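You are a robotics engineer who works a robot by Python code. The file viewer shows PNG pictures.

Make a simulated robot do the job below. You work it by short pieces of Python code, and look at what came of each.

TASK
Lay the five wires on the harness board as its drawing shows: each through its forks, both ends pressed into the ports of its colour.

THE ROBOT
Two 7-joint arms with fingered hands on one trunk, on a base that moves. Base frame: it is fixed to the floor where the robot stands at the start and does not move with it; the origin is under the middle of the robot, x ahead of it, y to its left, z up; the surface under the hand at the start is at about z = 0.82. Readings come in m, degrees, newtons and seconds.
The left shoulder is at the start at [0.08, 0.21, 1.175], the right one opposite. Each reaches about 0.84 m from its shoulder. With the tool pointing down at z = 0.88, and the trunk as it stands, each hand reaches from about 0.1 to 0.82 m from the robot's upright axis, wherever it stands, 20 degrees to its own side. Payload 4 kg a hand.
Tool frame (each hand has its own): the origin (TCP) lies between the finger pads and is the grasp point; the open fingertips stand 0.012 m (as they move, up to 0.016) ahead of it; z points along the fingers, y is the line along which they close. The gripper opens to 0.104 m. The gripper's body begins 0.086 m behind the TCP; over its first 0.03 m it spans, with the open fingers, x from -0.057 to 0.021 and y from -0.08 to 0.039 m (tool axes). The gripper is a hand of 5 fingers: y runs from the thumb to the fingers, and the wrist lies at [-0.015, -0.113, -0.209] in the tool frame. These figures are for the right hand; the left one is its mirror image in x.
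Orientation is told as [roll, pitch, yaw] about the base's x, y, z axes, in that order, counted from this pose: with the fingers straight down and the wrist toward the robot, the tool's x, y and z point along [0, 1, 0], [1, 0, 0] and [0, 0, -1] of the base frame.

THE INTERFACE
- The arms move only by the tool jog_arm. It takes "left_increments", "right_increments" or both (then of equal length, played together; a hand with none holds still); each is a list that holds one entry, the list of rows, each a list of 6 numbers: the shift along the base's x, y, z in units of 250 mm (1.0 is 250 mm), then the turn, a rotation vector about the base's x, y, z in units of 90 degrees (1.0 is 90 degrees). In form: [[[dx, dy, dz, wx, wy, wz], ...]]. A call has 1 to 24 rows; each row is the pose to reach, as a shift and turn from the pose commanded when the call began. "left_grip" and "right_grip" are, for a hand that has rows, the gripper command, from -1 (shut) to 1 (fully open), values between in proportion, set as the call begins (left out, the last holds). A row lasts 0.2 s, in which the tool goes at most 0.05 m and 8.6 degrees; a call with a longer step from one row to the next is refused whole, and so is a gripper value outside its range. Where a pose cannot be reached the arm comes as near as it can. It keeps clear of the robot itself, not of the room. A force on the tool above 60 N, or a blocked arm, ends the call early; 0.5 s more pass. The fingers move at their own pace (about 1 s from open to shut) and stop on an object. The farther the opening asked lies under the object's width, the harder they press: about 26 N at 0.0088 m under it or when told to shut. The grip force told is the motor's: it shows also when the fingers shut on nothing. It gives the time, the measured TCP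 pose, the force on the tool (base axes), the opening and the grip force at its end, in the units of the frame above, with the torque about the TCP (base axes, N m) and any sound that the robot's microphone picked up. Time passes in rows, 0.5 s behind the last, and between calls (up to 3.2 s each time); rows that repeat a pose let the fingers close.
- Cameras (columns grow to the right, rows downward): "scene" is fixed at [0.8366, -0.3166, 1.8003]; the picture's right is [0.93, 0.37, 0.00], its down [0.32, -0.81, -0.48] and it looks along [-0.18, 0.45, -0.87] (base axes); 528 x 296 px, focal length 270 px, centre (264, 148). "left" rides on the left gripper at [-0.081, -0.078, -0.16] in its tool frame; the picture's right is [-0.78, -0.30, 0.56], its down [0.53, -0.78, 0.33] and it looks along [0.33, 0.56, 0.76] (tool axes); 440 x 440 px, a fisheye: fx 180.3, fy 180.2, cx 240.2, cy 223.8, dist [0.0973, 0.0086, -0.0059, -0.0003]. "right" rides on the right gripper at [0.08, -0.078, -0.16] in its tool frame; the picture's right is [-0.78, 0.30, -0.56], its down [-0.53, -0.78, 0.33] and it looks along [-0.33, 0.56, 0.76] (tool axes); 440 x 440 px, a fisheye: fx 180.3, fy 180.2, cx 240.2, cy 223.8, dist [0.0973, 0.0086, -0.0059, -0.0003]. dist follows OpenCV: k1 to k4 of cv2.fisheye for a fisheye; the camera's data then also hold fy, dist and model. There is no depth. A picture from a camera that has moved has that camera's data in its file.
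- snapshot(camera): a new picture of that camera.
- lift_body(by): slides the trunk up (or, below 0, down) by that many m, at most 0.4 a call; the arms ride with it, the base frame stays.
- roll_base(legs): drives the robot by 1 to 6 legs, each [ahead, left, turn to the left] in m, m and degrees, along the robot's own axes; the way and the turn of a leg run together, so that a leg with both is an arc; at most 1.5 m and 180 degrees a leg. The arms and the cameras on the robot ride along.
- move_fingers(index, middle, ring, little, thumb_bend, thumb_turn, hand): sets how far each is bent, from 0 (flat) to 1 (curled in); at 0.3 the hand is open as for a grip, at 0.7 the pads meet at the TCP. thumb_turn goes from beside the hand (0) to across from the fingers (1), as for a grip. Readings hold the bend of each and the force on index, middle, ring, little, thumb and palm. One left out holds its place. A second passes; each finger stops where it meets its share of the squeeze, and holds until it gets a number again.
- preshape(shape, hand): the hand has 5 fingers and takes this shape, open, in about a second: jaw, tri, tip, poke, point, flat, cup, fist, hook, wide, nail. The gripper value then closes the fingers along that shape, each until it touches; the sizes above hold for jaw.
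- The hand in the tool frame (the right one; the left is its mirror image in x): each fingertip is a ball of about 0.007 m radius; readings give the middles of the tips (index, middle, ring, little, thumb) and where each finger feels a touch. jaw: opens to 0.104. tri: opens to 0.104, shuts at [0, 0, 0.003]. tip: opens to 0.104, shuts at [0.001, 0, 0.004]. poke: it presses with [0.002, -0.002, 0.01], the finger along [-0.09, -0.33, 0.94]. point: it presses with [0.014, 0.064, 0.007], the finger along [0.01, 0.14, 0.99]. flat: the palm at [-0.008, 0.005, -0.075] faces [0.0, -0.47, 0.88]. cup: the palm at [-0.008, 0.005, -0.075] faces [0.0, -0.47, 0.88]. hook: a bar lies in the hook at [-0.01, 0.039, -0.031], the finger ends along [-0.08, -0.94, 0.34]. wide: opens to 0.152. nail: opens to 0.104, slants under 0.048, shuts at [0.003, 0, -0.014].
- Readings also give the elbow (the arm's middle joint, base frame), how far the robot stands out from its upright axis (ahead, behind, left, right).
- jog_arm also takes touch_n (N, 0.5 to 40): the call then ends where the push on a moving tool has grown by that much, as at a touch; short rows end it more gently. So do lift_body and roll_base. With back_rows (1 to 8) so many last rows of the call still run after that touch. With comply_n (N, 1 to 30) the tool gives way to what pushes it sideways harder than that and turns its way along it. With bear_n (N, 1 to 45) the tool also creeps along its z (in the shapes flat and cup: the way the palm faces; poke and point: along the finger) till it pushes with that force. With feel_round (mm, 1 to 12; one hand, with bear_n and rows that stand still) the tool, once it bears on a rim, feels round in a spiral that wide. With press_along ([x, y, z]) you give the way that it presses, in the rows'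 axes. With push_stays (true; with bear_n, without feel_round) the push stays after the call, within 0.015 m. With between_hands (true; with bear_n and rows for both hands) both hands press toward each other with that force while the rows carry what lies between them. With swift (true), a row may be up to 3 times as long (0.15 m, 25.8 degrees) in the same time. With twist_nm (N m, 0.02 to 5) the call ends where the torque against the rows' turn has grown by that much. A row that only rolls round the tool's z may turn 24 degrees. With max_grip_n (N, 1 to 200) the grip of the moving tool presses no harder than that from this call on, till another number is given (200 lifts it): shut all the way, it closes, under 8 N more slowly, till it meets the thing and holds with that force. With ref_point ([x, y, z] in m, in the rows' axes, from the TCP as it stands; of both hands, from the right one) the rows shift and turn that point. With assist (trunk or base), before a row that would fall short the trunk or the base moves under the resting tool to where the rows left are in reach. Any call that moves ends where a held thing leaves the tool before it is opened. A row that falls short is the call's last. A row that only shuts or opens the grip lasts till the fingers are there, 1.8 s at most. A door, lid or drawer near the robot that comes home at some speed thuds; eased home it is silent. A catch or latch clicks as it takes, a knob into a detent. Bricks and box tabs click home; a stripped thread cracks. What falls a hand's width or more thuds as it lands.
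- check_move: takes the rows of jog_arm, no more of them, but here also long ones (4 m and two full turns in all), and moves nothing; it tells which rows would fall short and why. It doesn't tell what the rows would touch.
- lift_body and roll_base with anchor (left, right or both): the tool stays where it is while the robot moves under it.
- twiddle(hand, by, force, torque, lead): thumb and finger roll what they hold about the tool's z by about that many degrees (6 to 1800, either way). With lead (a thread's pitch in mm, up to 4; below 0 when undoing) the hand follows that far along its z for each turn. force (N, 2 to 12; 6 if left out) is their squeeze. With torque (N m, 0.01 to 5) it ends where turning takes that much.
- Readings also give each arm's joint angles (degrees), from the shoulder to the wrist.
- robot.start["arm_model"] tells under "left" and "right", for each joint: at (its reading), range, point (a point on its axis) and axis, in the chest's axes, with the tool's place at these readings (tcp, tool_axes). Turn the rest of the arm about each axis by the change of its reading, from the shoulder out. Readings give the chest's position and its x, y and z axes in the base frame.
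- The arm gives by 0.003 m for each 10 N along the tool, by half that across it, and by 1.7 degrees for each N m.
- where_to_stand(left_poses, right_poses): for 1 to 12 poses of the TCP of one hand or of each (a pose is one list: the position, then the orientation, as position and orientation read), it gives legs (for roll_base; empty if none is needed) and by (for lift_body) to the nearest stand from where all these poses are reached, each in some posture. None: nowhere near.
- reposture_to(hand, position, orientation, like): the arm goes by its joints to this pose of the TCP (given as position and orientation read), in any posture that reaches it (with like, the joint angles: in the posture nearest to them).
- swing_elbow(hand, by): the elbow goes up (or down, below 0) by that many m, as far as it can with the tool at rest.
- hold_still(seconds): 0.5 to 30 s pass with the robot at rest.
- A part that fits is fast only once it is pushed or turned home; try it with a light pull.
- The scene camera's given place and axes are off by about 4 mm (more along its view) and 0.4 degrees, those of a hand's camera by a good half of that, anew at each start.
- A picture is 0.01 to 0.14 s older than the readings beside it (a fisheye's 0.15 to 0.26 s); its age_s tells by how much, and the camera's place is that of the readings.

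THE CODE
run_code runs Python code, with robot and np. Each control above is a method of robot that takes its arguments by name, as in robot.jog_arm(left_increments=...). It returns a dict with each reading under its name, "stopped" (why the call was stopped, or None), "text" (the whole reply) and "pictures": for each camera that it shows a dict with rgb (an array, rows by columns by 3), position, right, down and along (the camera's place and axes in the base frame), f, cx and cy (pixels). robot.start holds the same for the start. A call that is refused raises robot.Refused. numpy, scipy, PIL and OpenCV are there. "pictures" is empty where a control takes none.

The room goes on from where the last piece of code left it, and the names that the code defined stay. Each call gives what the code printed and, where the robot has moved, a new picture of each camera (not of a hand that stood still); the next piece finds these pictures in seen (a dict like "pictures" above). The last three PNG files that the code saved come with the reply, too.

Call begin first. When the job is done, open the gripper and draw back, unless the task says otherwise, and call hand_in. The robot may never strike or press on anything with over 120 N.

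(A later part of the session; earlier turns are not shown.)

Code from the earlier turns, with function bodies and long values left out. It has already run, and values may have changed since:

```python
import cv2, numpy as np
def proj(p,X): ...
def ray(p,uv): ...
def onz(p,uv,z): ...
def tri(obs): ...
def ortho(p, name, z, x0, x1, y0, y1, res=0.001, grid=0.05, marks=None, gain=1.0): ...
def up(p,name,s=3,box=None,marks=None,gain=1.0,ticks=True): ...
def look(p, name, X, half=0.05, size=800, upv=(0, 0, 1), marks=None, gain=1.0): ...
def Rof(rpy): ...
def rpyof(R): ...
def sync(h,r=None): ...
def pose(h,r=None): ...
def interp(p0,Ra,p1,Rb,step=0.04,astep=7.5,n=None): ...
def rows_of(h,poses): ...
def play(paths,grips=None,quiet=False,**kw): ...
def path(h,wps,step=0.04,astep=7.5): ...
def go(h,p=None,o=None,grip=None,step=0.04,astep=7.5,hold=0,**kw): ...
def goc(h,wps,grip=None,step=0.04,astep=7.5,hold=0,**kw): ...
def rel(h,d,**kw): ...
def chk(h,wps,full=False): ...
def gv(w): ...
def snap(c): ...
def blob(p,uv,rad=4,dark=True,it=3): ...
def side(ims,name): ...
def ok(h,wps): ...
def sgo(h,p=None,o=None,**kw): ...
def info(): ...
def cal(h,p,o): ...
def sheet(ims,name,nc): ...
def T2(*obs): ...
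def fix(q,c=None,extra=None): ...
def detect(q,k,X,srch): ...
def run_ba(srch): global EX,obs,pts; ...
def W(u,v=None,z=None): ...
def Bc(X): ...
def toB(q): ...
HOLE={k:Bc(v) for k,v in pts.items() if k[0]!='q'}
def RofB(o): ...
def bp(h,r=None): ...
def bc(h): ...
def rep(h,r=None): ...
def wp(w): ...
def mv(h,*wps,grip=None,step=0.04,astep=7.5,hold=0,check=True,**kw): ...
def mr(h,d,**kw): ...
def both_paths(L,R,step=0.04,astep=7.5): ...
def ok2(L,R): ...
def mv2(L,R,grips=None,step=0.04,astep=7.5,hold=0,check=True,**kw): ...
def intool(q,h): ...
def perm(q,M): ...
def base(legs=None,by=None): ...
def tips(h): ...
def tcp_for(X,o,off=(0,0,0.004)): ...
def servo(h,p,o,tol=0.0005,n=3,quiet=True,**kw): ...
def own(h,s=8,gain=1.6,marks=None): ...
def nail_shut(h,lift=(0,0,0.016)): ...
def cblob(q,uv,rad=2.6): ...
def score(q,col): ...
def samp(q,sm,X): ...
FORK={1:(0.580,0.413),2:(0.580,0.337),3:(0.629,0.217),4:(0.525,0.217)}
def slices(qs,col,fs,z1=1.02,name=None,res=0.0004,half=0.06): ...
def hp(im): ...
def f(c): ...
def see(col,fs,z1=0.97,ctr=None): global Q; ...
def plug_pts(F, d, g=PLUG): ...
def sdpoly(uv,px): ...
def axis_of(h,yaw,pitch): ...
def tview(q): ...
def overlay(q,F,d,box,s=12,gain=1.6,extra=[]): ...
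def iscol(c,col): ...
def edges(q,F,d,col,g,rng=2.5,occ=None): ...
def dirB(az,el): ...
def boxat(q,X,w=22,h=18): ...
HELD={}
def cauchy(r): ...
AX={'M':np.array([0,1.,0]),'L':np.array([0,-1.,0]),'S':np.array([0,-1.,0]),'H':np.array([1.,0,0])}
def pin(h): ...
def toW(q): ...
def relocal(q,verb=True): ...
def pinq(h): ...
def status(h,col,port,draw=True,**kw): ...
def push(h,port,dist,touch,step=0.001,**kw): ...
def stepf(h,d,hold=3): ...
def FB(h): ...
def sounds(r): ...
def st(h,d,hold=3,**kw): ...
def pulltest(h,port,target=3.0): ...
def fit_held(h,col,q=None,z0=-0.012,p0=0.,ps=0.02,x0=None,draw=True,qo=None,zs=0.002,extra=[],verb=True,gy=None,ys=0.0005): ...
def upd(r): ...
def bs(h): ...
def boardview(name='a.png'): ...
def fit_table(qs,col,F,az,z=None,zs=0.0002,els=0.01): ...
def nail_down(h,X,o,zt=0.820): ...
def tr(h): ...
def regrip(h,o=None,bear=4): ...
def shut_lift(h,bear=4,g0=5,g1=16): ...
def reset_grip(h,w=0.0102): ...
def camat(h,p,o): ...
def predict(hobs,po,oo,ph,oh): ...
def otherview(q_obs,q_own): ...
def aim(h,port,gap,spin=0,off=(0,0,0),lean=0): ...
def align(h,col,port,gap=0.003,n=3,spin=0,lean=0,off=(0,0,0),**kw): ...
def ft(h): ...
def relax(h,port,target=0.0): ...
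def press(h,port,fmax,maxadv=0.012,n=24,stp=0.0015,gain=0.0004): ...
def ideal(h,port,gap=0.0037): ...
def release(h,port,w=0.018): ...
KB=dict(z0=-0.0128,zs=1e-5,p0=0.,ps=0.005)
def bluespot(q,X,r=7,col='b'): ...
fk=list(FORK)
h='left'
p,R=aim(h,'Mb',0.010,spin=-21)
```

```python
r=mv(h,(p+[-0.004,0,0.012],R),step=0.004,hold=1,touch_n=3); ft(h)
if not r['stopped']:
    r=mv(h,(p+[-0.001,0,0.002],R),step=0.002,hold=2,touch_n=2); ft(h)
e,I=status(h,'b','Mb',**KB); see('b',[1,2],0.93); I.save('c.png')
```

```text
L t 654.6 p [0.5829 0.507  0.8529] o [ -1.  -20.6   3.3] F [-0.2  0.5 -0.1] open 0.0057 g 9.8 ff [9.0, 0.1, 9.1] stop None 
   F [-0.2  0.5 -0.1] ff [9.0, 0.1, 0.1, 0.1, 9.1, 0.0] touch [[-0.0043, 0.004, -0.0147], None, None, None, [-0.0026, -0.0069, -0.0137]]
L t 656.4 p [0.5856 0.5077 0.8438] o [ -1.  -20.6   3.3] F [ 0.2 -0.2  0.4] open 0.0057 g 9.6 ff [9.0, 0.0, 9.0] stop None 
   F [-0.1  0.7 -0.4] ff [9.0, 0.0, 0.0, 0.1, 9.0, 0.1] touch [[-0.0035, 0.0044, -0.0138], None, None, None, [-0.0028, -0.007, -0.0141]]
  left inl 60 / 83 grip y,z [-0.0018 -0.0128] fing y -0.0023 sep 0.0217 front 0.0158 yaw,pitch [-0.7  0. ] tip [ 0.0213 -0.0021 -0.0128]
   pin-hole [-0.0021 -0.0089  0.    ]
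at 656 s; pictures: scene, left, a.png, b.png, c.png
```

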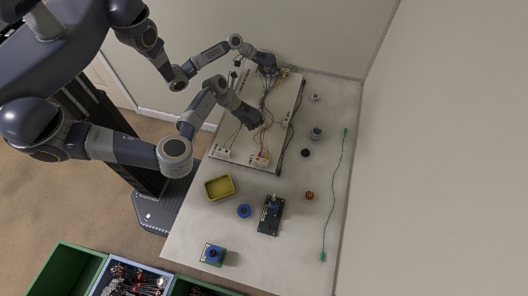

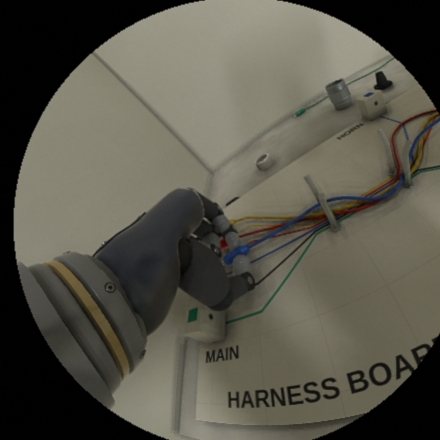

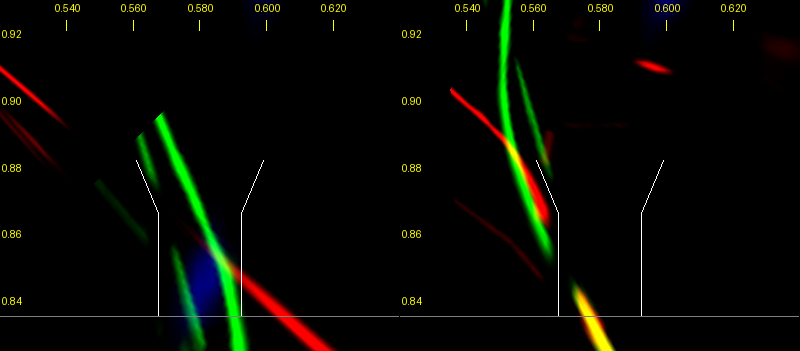

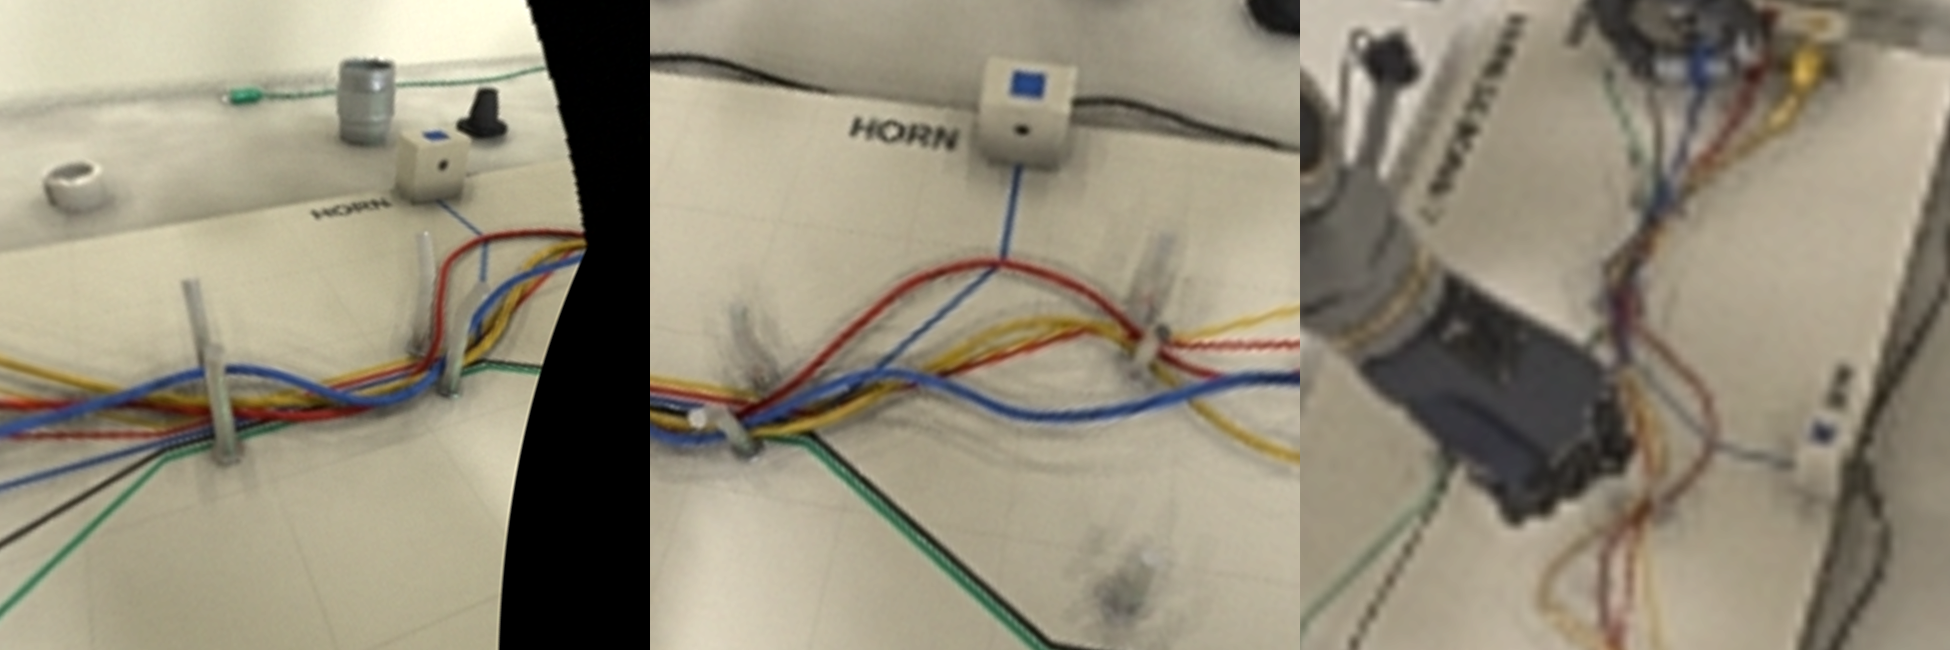

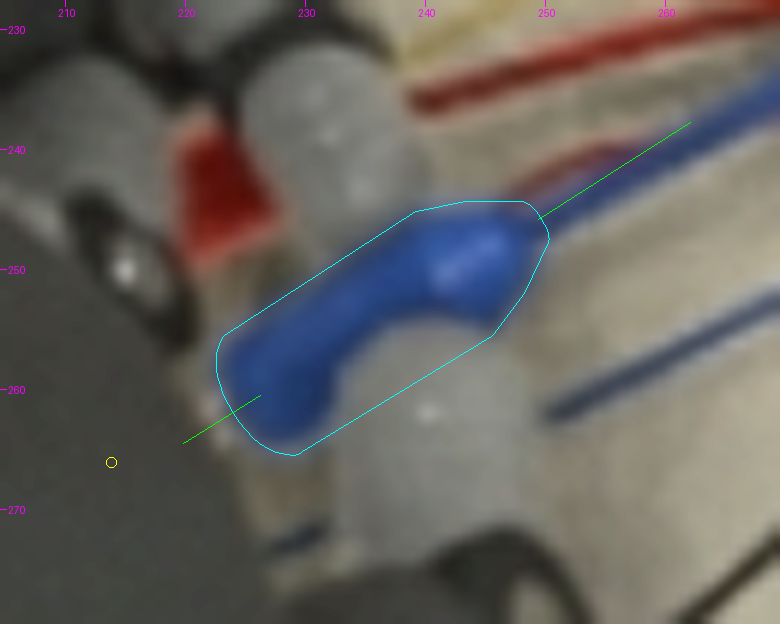

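```python
def setheld(h,gy,z0,s,yaw,pit=0.):
    gx=0.0035*(1 if h=='right' else -1); d=axis_of(h,np.radians(yaw),np.radians(pit))
    HELD[h]=dict(HELD.get(h,{}),F=np.array([gx,gy,z0])+d*s,d=d)
def status2(h,port):
    q=relocal(bs(h),verb=False); HELD[h]['q']=q; t=tview(q); p,R=q['tcp']; e=pinq(h)-HOLE[port]; print('   pin-hole',e)
    return e,overlay(t,HELD[h]['F'],HELD[h]['d'],(205,228,270,280) if h=='left' else (208,228,273,280),extra=[R.T@(HOLE[port]-p)])
def align2(h,port,gap=0.003,n=3,off=(0,0,0)):
    a=AX[port[0]]
    for i in range(n+1):
        e,I=status2(h,port); err=-a*gap+np.asarray(off)-e; lat=err-a*(err@a)
        if (np.linalg.norm(lat)<0.0006 and abs(err@a)<0.0015) or i==n: break
        r=mr(h,err,step=0.003,hold=2,quiet=True,check=False,touch_n=3)
        if r['stopped']: print('   STOP',r['stopped'][:60]); ft(h); break
    return I
setheld(h,-0.0018,-0.0128,0.0159,2.0)
align2(h,'Mb',0.003).save('a.png'); ft(h)
```

```text
pin-hole [-0.0011 -0.0088  0.0004]
   pin-hole [ 0.0005 -0.0037  0.0004]
   F [ 0.2  0.  -0.1] ff [9.3, 0.0, 0.0, 0.0, 9.3, 0.0] touch [[-0.003, 0.004, -0.0144], None, None, None, [-0.0028, -0.0071, -0.0141]]
at 658 s; pictures: scene, left, a.png
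```

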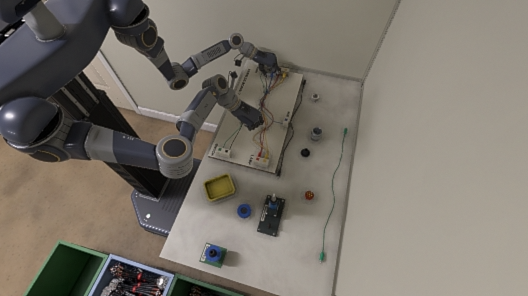

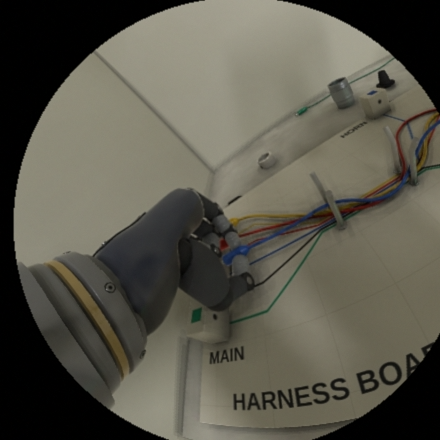

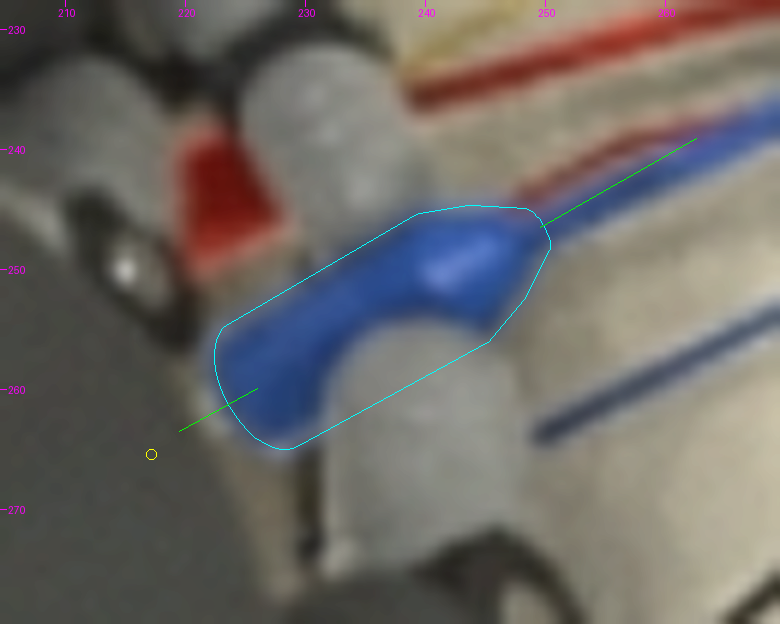

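```python
push(h,'Mb',0.010,3); ft(h)
e,I1=status(h,'b','Mb',**KB)
print(press(h,'Mb',5.5,0.005,stp=0.001)); ft(h)
e,I2=status(h,'b','Mb',**KB); side([I1,I2],'a.png')
```

```text
L t 659.6 p [0.5869 0.5169 0.845 ] o [ -1.  -20.6   3.4] F [-0.5 -1.1 -0.3] open 0.0058 g 10.0 ff [9.8, 0.0, 9.4] stop stopped in row 7 (left hand): the force on the tool changed by as much as was asked; the commanded pose now lies on the row's line, as far along as the tool got 
   F [-0.5 -1.1 -0.3] ff [9.8, 0.0, 0.0, 0.1, 9.4, 0.0] touch [[-0.0039, 0.0039, -0.0141], None, None, None, [-0.0029, -0.0074, -0.0157]]
  left inl 57 / 82 grip y,z [-0.0015 -0.0128] fing y -0.0018 sep 0.0208 front 0.0163 yaw,pitch [1.5 0. ] tip [ 0.0218 -0.0008 -0.0128]
   pin-hole [0.0008 0.0019 0.0001]
   p [0.5855 0.517  0.8443] F [-0.3 -1.5  0.4] open 0.0054 [] 
   p [0.5852 0.5172 0.8443] F [-1.  -3.1  0.2] open 0.0054 [] 
   p [0.5867 0.5174 0.8426] F [-0.8 -4.   0.7] open 0.0054 [] 
   p [0.5871 0.5186 0.8437] F [-1.  -5.2  0.6] open 0.0054 [] 
   p [0.5866 0.519  0.8436] F [-0.9 -5.7  0.6] open 0.0054 [] 
force
   F [-0.9 -5.7  0.6] ff [9.7, 0.0, 0.0, 0.0, 9.8, 0.0] touch [[-0.0044, 0.0039, -0.0144], None, None, None, [-0.0018, -0.0083, -0.0143]]
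  left inl 68 / 83 grip y,z [-0.0021 -0.0128] fing y -0.0026 sep 0.0208 front 0.0149 yaw,pitch [ 2.1 -0. ] tip [ 0.0204 -0.0012 -0.0128]
   pin-hole [-0.0011  0.0035  0.0008]
at 664 s; pictures: scene, left, a.png
```

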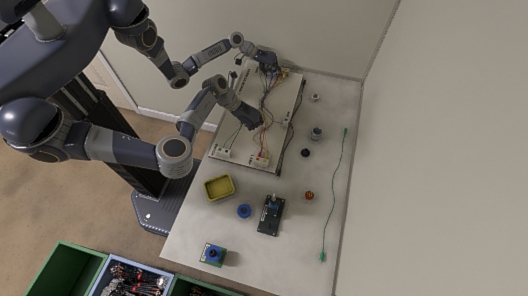

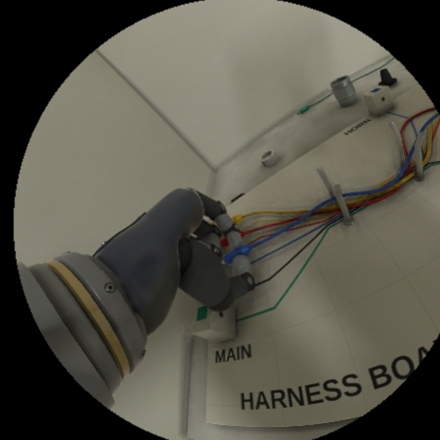

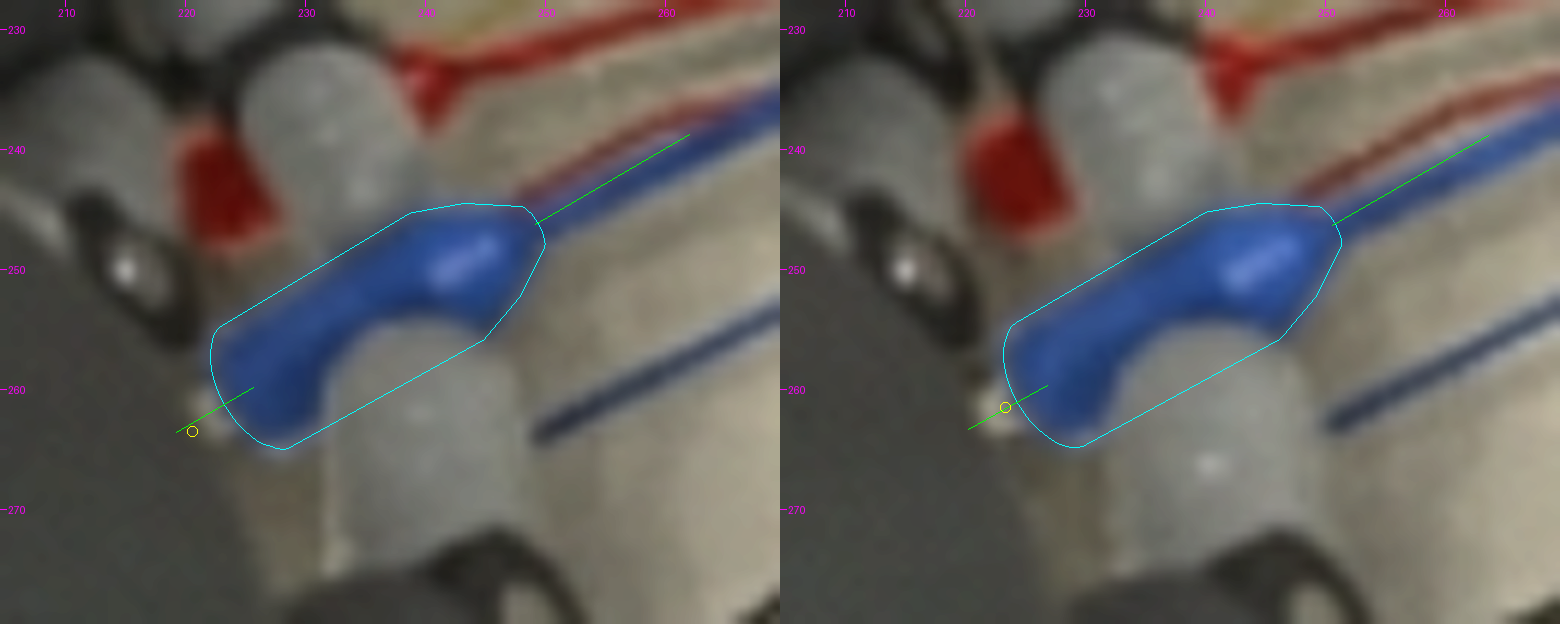

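```python
print(press(h,'Mb',8.8,0.005,stp=0.001)); ft(h)
e,I1=status(h,'b','Mb',**KB)
relax(h,'Mb',0)
e,I2=status(h,'b','Mb',**KB); side([I1,I2],'a.png')
```

```text
p [0.5876 0.5205 0.8427] F [-0.4 -5.4  0.6] open 0.0052 [] 
   p [0.5872 0.5209 0.8427] F [ 0.1 -6.5  0.7] open 0.0052 [] 
   p [0.5884 0.5198 0.8437] F [-0.  -7.4  0.7] open 0.0052 [] 
   p [0.588  0.5204 0.8438] F [ 0.3 -7.6  0.6] open 0.0052 [] 
   p [0.5872 0.5215 0.8436] F [-0.3 -8.4  1. ] open 0.0052 [] 
   p [0.587  0.522  0.8435] F [ 0.4 -9.1  0.7] open 0.0063 [] 
force
   F [ 0.4 -9.1  0.7] ff [10.3, 0.0, 0.0, 0.1, 10.1, 0.1] touch [[-0.0037, 0.0041, -0.015], None, None, None, [-0.0042, -0.0083, -0.0143]]
  left inl 72 / 83 grip y,z [-0.0019 -0.0128] fing y -0.002 sep 0.02 front 0.0132 yaw,pitch [-1.1  0. ] tip [ 0.0187 -0.0023 -0.0128]
   pin-hole [ 0.0002  0.0044 -0.0002]
   p [0.5865 0.5226 0.8435] F [ 0.6 -5.6  0. ] open 0.0068 [] 
   p [0.5866 0.5206 0.8428] F [-0.4 -2.8 -0.1] open 0.0063 [] 
   p [0.5854 0.5212 0.8434] F [-1.  -1.3 -0.8] open 0.0063 [] 
   p [0.5855 0.5209 0.8433] F [-1.5 -0.3 -0.4] open 0.0063 [] 
  left inl 65 / 82 grip y,z [-0.0017 -0.0128] fing y -0.0023 sep 0.0216 front 0.0163 yaw,pitch [ 3.5 -0. ] tip [ 0.0217 -0.0001 -0.0128]
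   pin-hole [ 0.001   0.0049 -0.0002]
at 674 s; pictures: scene, a.png
```

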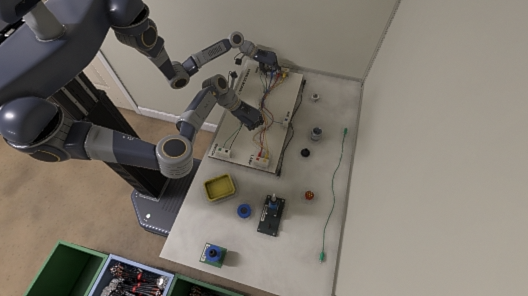

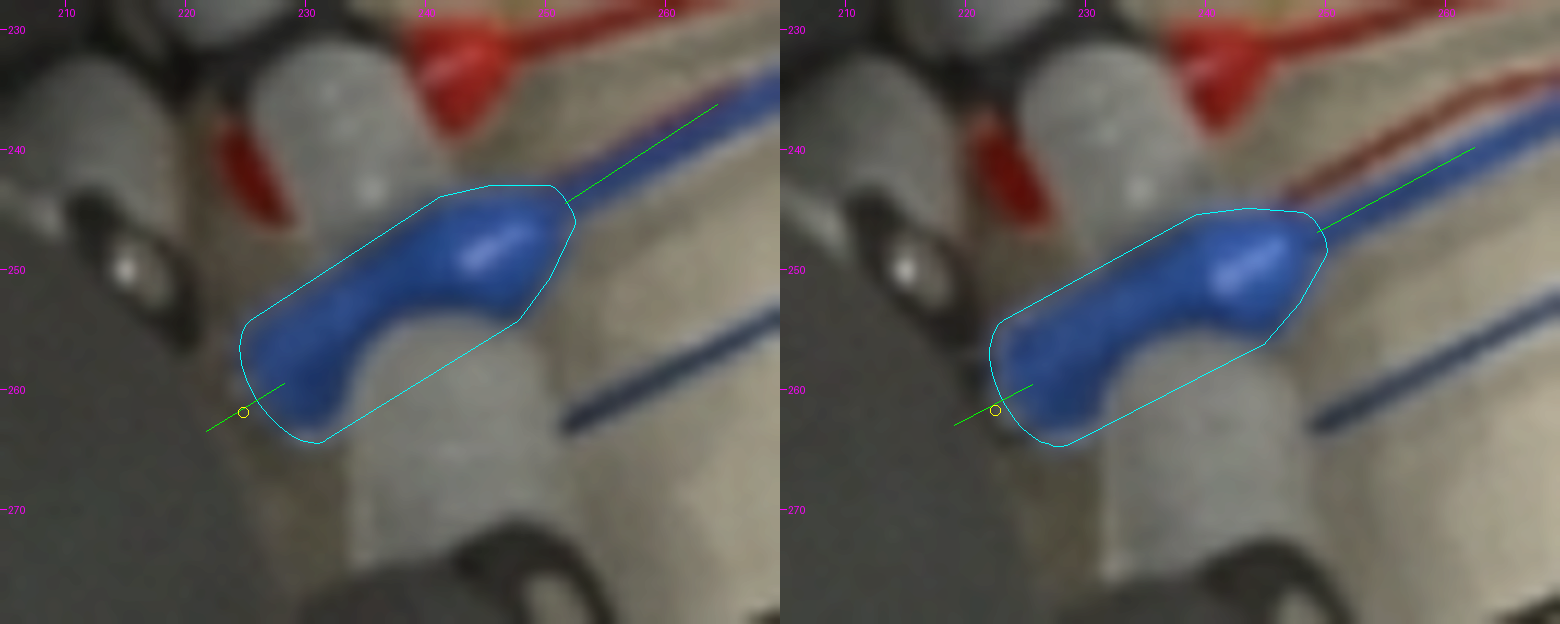

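```python
def s2a(h,port,back):
    mv(h,None,grip=gv(0.0145),hold=5,quiet=True); ft(h); tr(h)
    I1=ideal(h,port,0.004)
    r=mr(h,-AX[port[0]]*back,step=0.003,hold=2,touch_n=3,check=False); ft(h)
    I2=ideal(h,port,0.004); side([I1,I2],'a.png'); tr(h)
def s2b(h,port,dt):
    R=bc(h)[1]
    r=mr(h,R@np.array(dt),step=0.003,hold=2,check=False,quiet=True); ft(h)
    for g in (6,14,22):
        mv(h,None,grip=-1,hold=5,max_grip_n=g,quiet=True); tr(h); ft(h)
    ideal(h,port,0.004).save('a.png')
s2a(h,'Mb',0.013)
```

```text
F [-0.2  0.2 -0.1] ff [0.0, 0.0, 0.1, 0.0, 0.1, 0.0] touch None
    g 0.1 touch [None, None] tips [-0.0028, 0.0155, -0.0138] [-0.0032, -0.0146, -0.0145]
   ideal front [ 0.013  -0.0017 -0.0134] rear [-0.0164 -0.0033 -0.0135]
L t 677.1 p [0.5866 0.507  0.8418] o [ -1.  -20.7   3.5] F [ 0.4 -0.7  0.1] open 0.0152 g 0.0 ff [0.0, 0.0, 0.1] stop None 
   F [-0.2  0.2 -0.3] ff [0.0, 0.0, 0.0, 0.0, 0.1, 0.1] touch None
   ideal front [ 0.0261 -0.0003 -0.013 ] rear [-0.0033 -0.0019 -0.0131]
    g 0.0 touch [None, None] tips [-0.0028, 0.0155, -0.0138] [-0.0032, -0.0146, -0.0145]
at 677 s; pictures: scene, left, a.png
```

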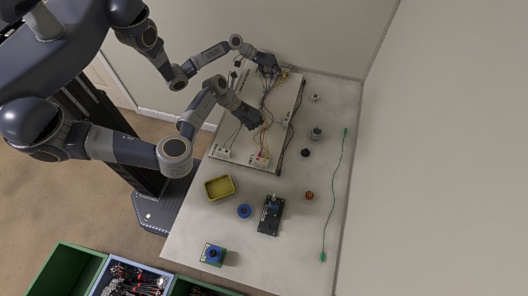

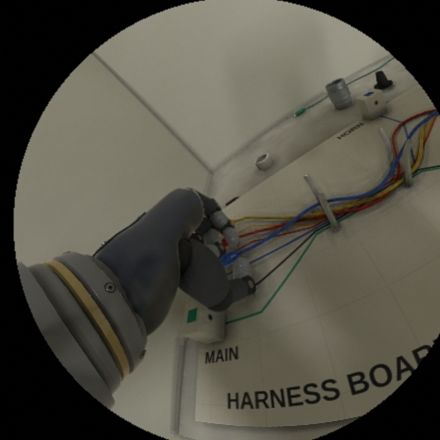

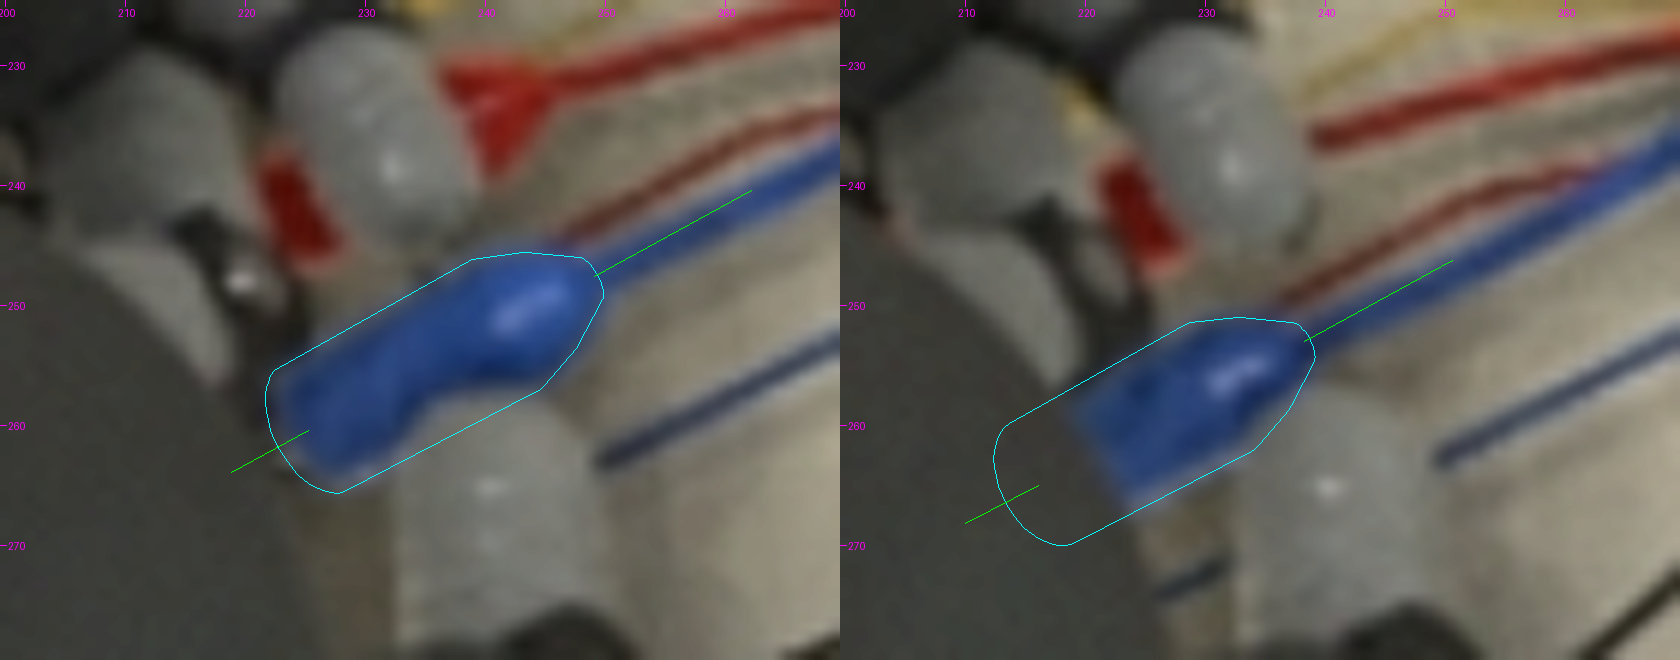

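```python
s2b(h,'Mb',[0,0,0.0005])
```

```text
F [ 0.  -0.   0.3] ff [0.1, 0.0, 0.1, 0.0, 0.0, 0.0] touch None
    g 3.1 touch [[-0.0009, 0.0011, -0.0132], [0.0001, -0.0059, -0.0149]] tips [-0.0043, 0.0062, -0.014] [-0.0032, -0.0102, -0.0162]
   F [-0.1 -0.4 -0. ] ff [1.7, 0.0, 0.0, 0.0, 2.0, 0.0] touch [[-0.0009, 0.0011, -0.0132], None, None, None, [0.0001, -0.0059, -0.0149]]
    g 13.2 touch [[0.0002, 0.0025, -0.0137], [-0.0002, -0.0041, -0.014]] tips [-0.0041, 0.0039, -0.0142] [-0.0021, -0.0088, -0.0156]
   F [-0.4 -1.2  0. ] ff [8.5, 0.0, 0.1, 0.0, 7.0, 0.0] touch [[0.0002, 0.0025, -0.0137], None, None, None, [-0.0002, -0.0041, -0.014]]
    g 21.9 touch [[0.0005, 0.0015, -0.014], [-0.0001, -0.0028, -0.0136]] tips [-0.0051, 0.0027, -0.0138] [-0.0031, -0.0075, -0.0159]
   F [ 0.2 -4.   0.4] ff [7.4, 0.0, 0.0, 0.1, 8.3, 0.1] touch [[0.0005, 0.0015, -0.014], None, None, None, [-0.0001, -0.0028, -0.0136]]
   ideal front [ 0.0279 -0.0007 -0.0132] rear [-0.0016 -0.0023 -0.0133]
at 683 s; pictures: scene, left, a.png
```

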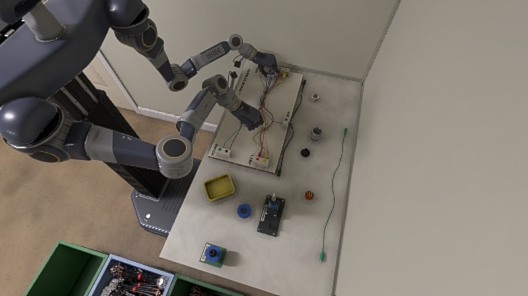

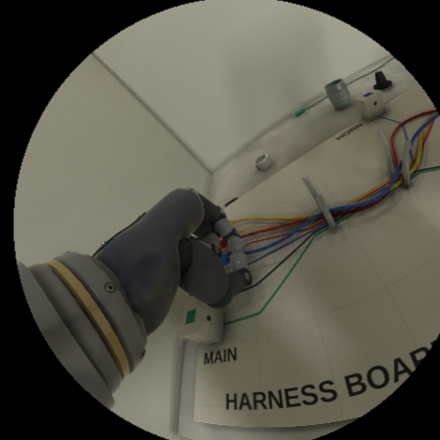

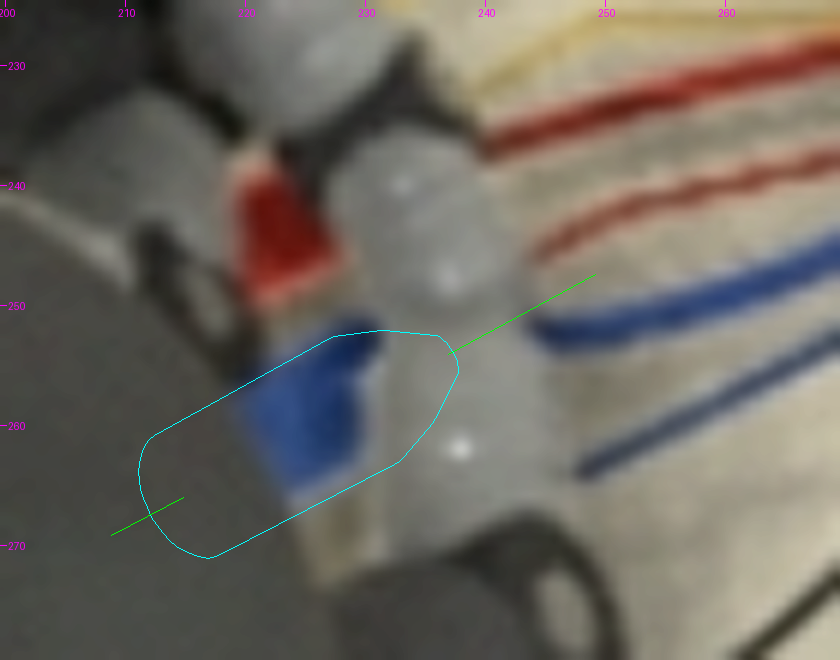

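```python
print(press(h,'Mb',9,0.006)); ft(h); tr(h)
ideal(h,'Mb',0.003).save('a.png')
```

```text
p [0.5862 0.5049 0.8429] F [-0.2 -4.4  0. ] open 0.0 [] 
   p [0.587  0.507  0.8413] F [-1.1 -7.1 -0.2] open 0.0 [] 
   p [0.5872 0.5073 0.8413] F [-1.  -9.1  0. ] open 0.0 [] 
force
   F [-1.  -9.1  0. ] ff [4.2, 0.0, 0.0, 0.0, 10.8, 0.0] touch [[-0.0012, 0.0004, -0.0104], None, None, None, [0.0001, -0.0029, -0.0145]]
    g 22.1 touch [[-0.0012, 0.0004, -0.0104], [0.0001, -0.0029, -0.0145]] tips [-0.0058, 0.0021, -0.0141] [-0.0037, -0.007, -0.0157]
   ideal front [ 0.0276 -0.0007 -0.0138] rear [-0.0019 -0.0023 -0.0138]
at 686 s; pictures: scene, a.png
```

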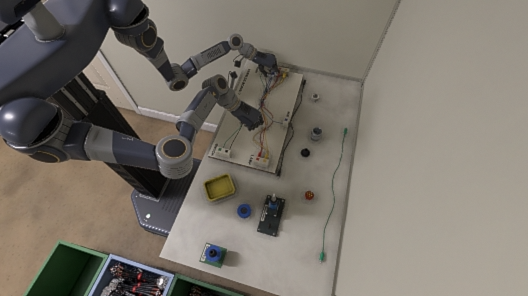

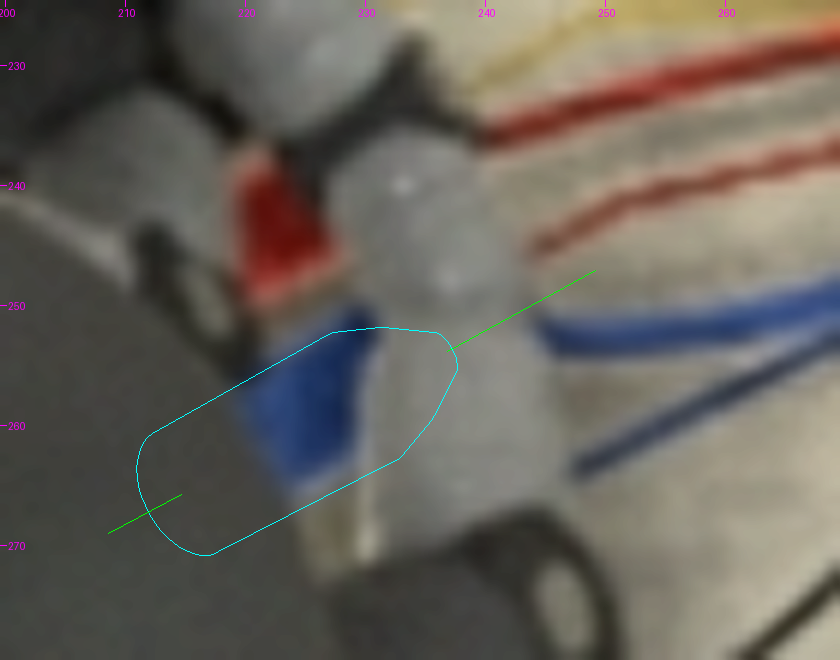

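```python
relax(h,'Mb',0)
mv(h,None,grip=gv(0.0145),hold=5,quiet=True); ft(h); tr(h)
I=ideal(h,'Mb',0.004)
side([I,look(bs('scene'),None,HOLE['Mb']+[0,-0.02,0],0.05,660,gain=1.4)['I']],'a.png'); print(bp(h)[0],bc(h)[0])
```

```text
p [0.5867 0.5071 0.8411] F [-1.2 -3.8  0.4] open 0.0 [] 
   p [0.5864 0.5052 0.8436] F [-1.1 -0.2 -0.1] open 0.0 [] 
   F [-0.5 -0.1 -0. ] ff [0.0, 0.0, 0.1, 0.0, 0.0, 0.0] touch None
    g 0.1 touch [None, None] tips [-0.0032, 0.0145, -0.0132] [-0.0027, -0.0156, -0.0149]
   ideal front [ 0.0272 -0.0011 -0.0135] rear [-0.0022 -0.0026 -0.0135]
[0.5867 0.5048 0.8434] [0.5864 0.5054 0.8444]
at 690 s; pictures: scene, left, a.png
```

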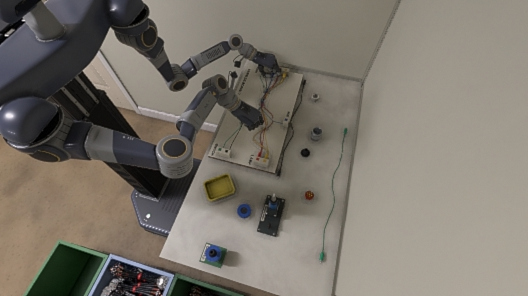

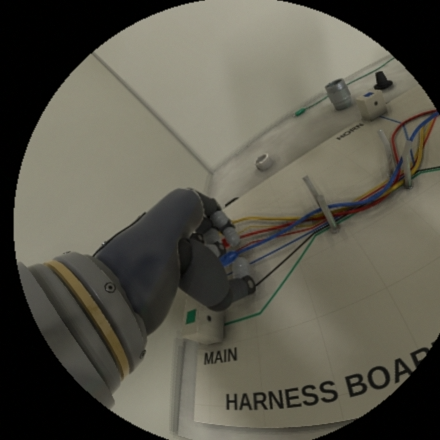

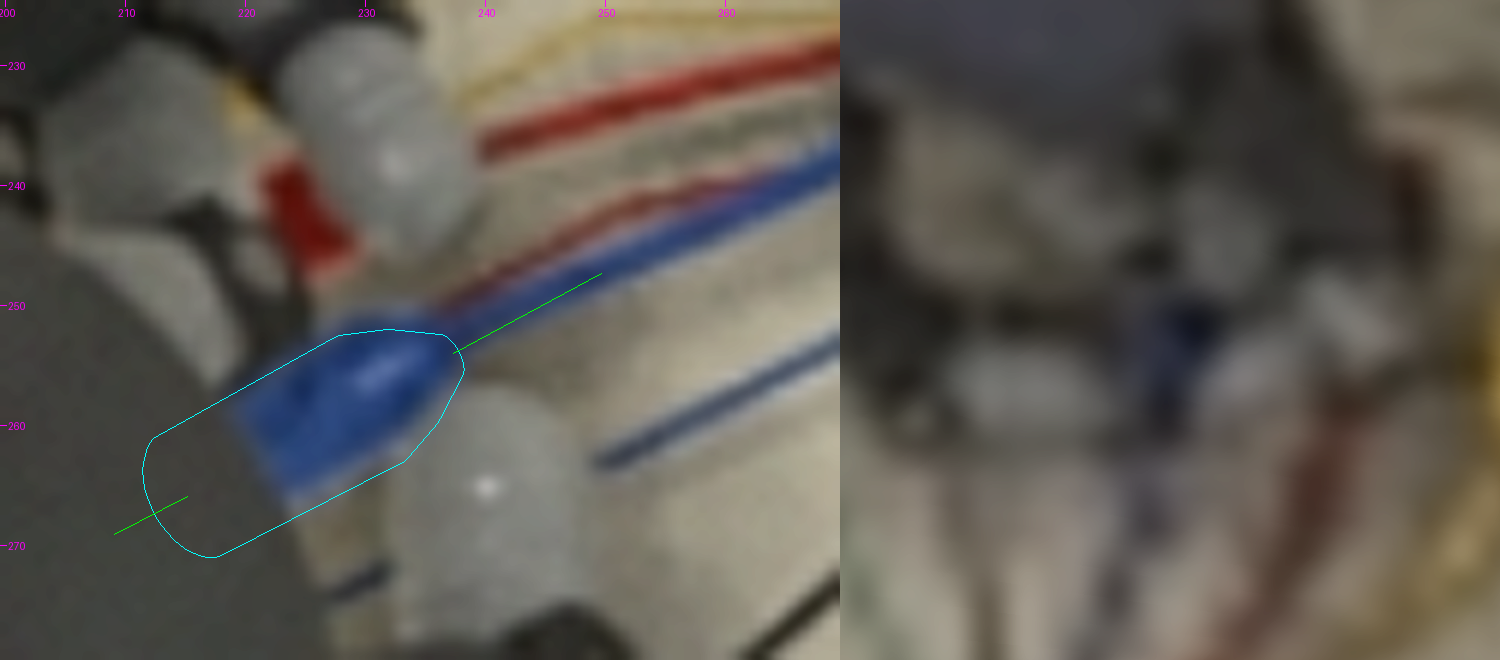

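```python
s2b(h,'Mb',[0.0028,0,0.002])
```

```text
F [ 0.3 -0.5  0. ] ff [0.0, 0.0, 0.0, 0.1, 0.0, 0.1] touch None
    g 3.8 touch [[-0.0006, 0.0023, -0.0156], [-0.0002, -0.0063, -0.0135]] tips [-0.0042, 0.0064, -0.0139] [-0.0018, -0.0108, -0.0143]
   F [-0.1 -0.4  0. ] ff [2.5, 0.1, 0.0, 0.1, 2.8, 0.1] touch [[-0.0006, 0.0023, -0.0156], None, None, None, [-0.0002, -0.0063, -0.0135]]
    g 13.8 touch [[-0.0018, 0.0024, -0.0146], [0.0004, -0.0042, -0.0148]] tips [-0.0048, 0.0033, -0.0138] [-0.0015, -0.0087, -0.0169]
   F [-0.  -2.2  0.1] ff [9.6, 0.0, 0.0, 0.0, 9.9, 0.0] touch [[-0.0018, 0.0024, -0.0146], None, None, None, [0.0004, -0.0042, -0.0148]]
    g 22.5 touch [None, None] tips [-0.0055, 0.0007, -0.014] [-0.0036, -0.0062, -0.0166]
   F [-0.4 -3.9  0. ] ff [0.0, 0.1, 0.0, 0.1, 0.0, 0.0] touch None
   ideal front [ 0.0272 -0.0007 -0.015 ] rear [-0.0022 -0.0023 -0.0152]
at 697 s; pictures: scene, left, a.png
```

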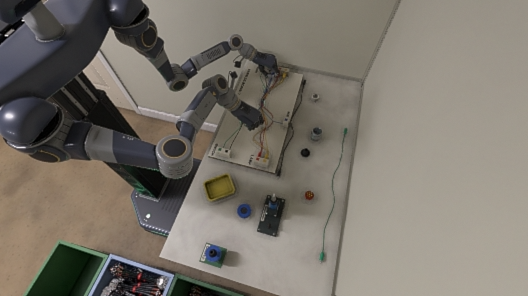

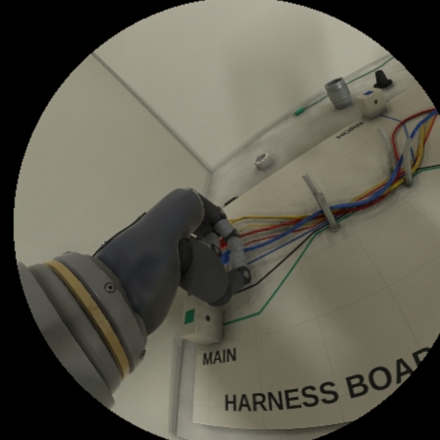

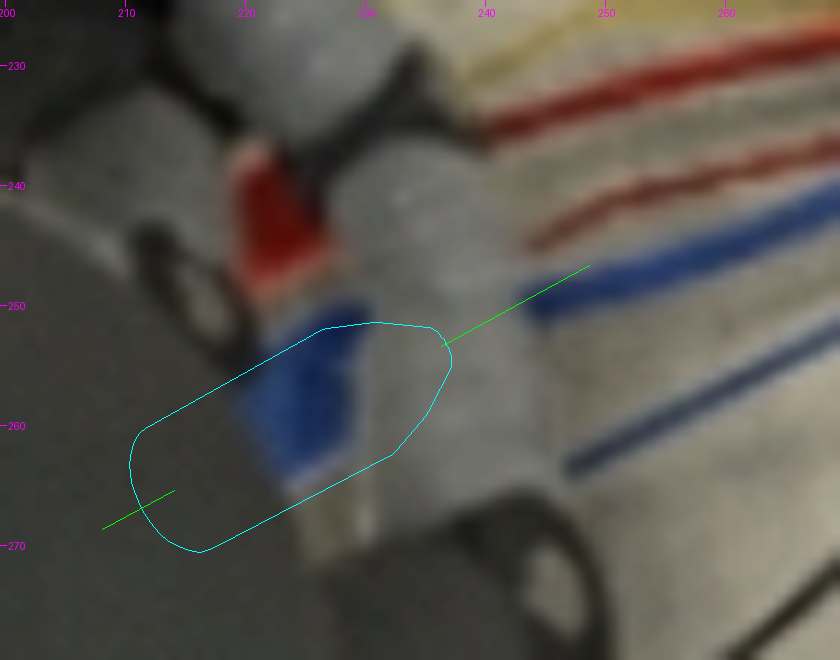

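```python
mv(h,None,grip=gv(0.0145),hold=5,quiet=True); ft(h); tr(h)
r=mr(h,[0,0.0035,0],step=0.003,hold=2,check=False,quiet=True); ft(h)
I1=ideal(h,'Mb',0.004)
for g in (6,12):
    mv(h,None,grip=-1,hold=5,max_grip_n=g,quiet=True); tr(h); ft(h)
side([I1,ideal(h,'Mb',0.004)],'a.png')
```

```text
F [-0.1 -1.  -0.3] ff [0.0, 0.0, 0.0, 0.0, 0.1, 0.1] touch None
    g 0.1 touch [None, None] tips [-0.0029, 0.0148, -0.0135] [-0.0033, -0.0151, -0.0146]
   F [-0.4 -0.5  0.4] ff [1.2, 0.0, 0.0, 0.0, 0.0, 0.0] touch [[0.0012, 0.0233, -0.0109], None, None, None, None]
   ideal front [ 0.0215 -0.0014 -0.0147] rear [-0.008  -0.003  -0.0148]
    g 6.0 touch [[-0.0016, 0.0039, -0.0142], [-0.0003, -0.007, -0.0152]] tips [-0.0053, 0.009, -0.0143] [-0.003, -0.012, -0.0159]
   F [-0.5 -0.9  0.7] ff [5.1, 0.0, 0.0, 0.0, 4.8, 0.1] touch [[-0.0016, 0.0039, -0.0142], None, None, None, [-0.0003, -0.007, -0.0152]]
    g 11.8 touch [[-0.0021, 0.004, -0.0147], [-0.0008, -0.0059, -0.0143]] tips [-0.0049, 0.0074, -0.0143] [-0.0028, -0.0106, -0.0154]
   F [-1.  -1.2  0.2] ff [7.7, 0.0, 0.0, 0.1, 9.4, 0.1] touch [[-0.0021, 0.004, -0.0147], None, None, None, [-0.0008, -0.0059, -0.0143]]
   ideal front [ 0.0216 -0.0011 -0.0154] rear [-0.0078 -0.0027 -0.0155]
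at 703 s; pictures: scene, left, a.png
```

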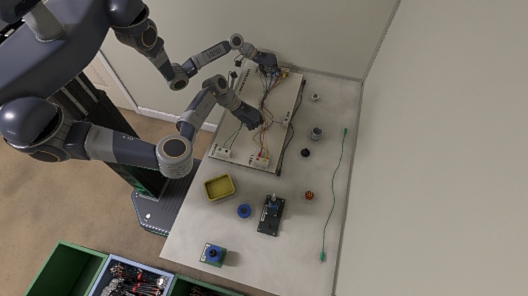

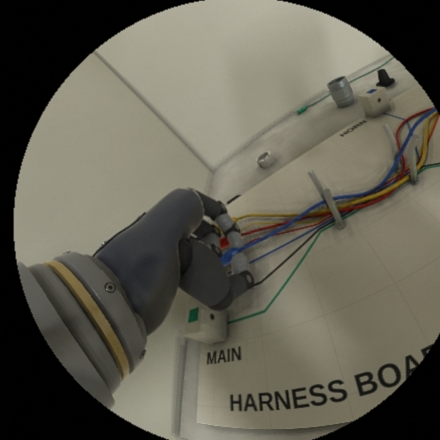

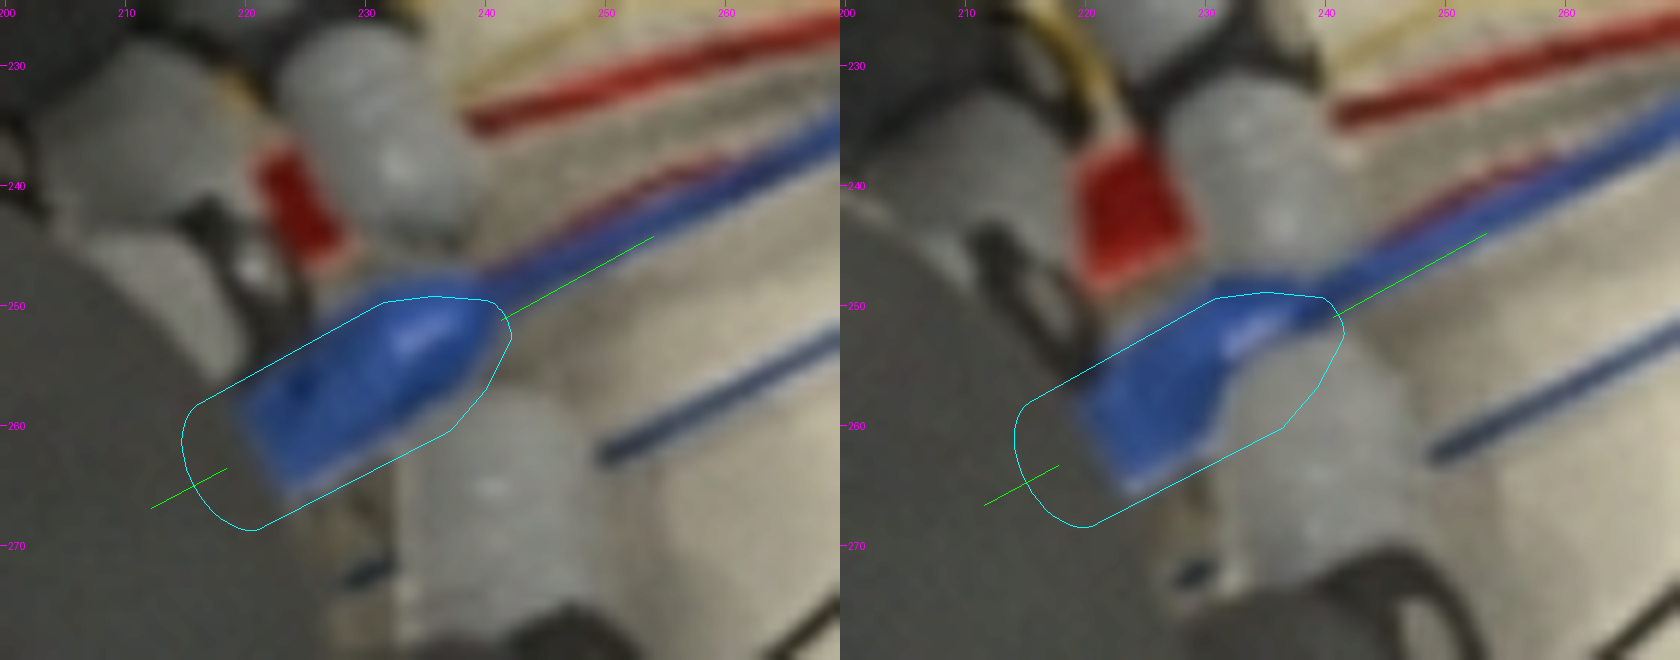

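```python
print(press(h,'Mb',4,0.004))
mv(h,None,grip=-1,hold=5,max_grip_n=20,quiet=True); tr(h); ft(h)
print(press(h,'Mb',13,0.007)); ft(h); tr(h)
ideal(h,'Mb',0.0).save('a.png')
```

```text
p [0.5879 0.5116 0.8396] F [-2.2 -2.7  0.1] open 0.0044 [] 
   p [0.5876 0.5119 0.8394] F [-1.2 -4.6 -0.2] open 0.0044 [] 
force
    g 20.5 touch [[-0.0031, 0.0038, -0.0151], [0.0001, -0.0056, -0.0156]] tips [-0.0054, 0.0077, -0.0142] [-0.0038, -0.0097, -0.0161]
   F [-0.3 -5.2  0. ] ff [16.5, 0.0, 0.0, 0.1, 16.1, 0.0] touch [[-0.0031, 0.0038, -0.0151], None, None, None, [0.0001, -0.0056, -0.0156]]
   p [0.5876 0.5116 0.8398] F [-0.4 -7.2 -0.2] open 0.0041 [] 
   p [0.588  0.5118 0.8395] F [-1.1 -8.9  0.2] open 0.0041 [] 
   p [0.5881 0.512  0.8392] F [ -1.1 -10.2   0.4] open 0.0041 [] 
   p [0.5878 0.512  0.8393] F [ -0.5 -12.8   0.1] open 0.0041 [] 
   p [0.5878 0.5124 0.8391] F [ -0.6 -14.2   1.1] open 0.0041 [] 
force
   F [ -0.6 -14.2   1.1] ff [21.1, 0.1, 0.1, 0.0, 18.5, 0.0] touch [[-0.0028, 0.0034, -0.0147], None, None, None, [-0.0019, -0.0069, -0.0141]]
    g 20.3 touch [[-0.0028, 0.0034, -0.0147], [-0.0019, -0.0069, -0.0141]] tips [-0.0054, 0.0077, -0.0142] [-0.0055, -0.0105, -0.0155]
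   ideal front [ 0.0243 -0.0019 -0.0161] rear [-0.0052 -0.0033 -0.0161]
at 710 s; pictures: scene, a.png
```

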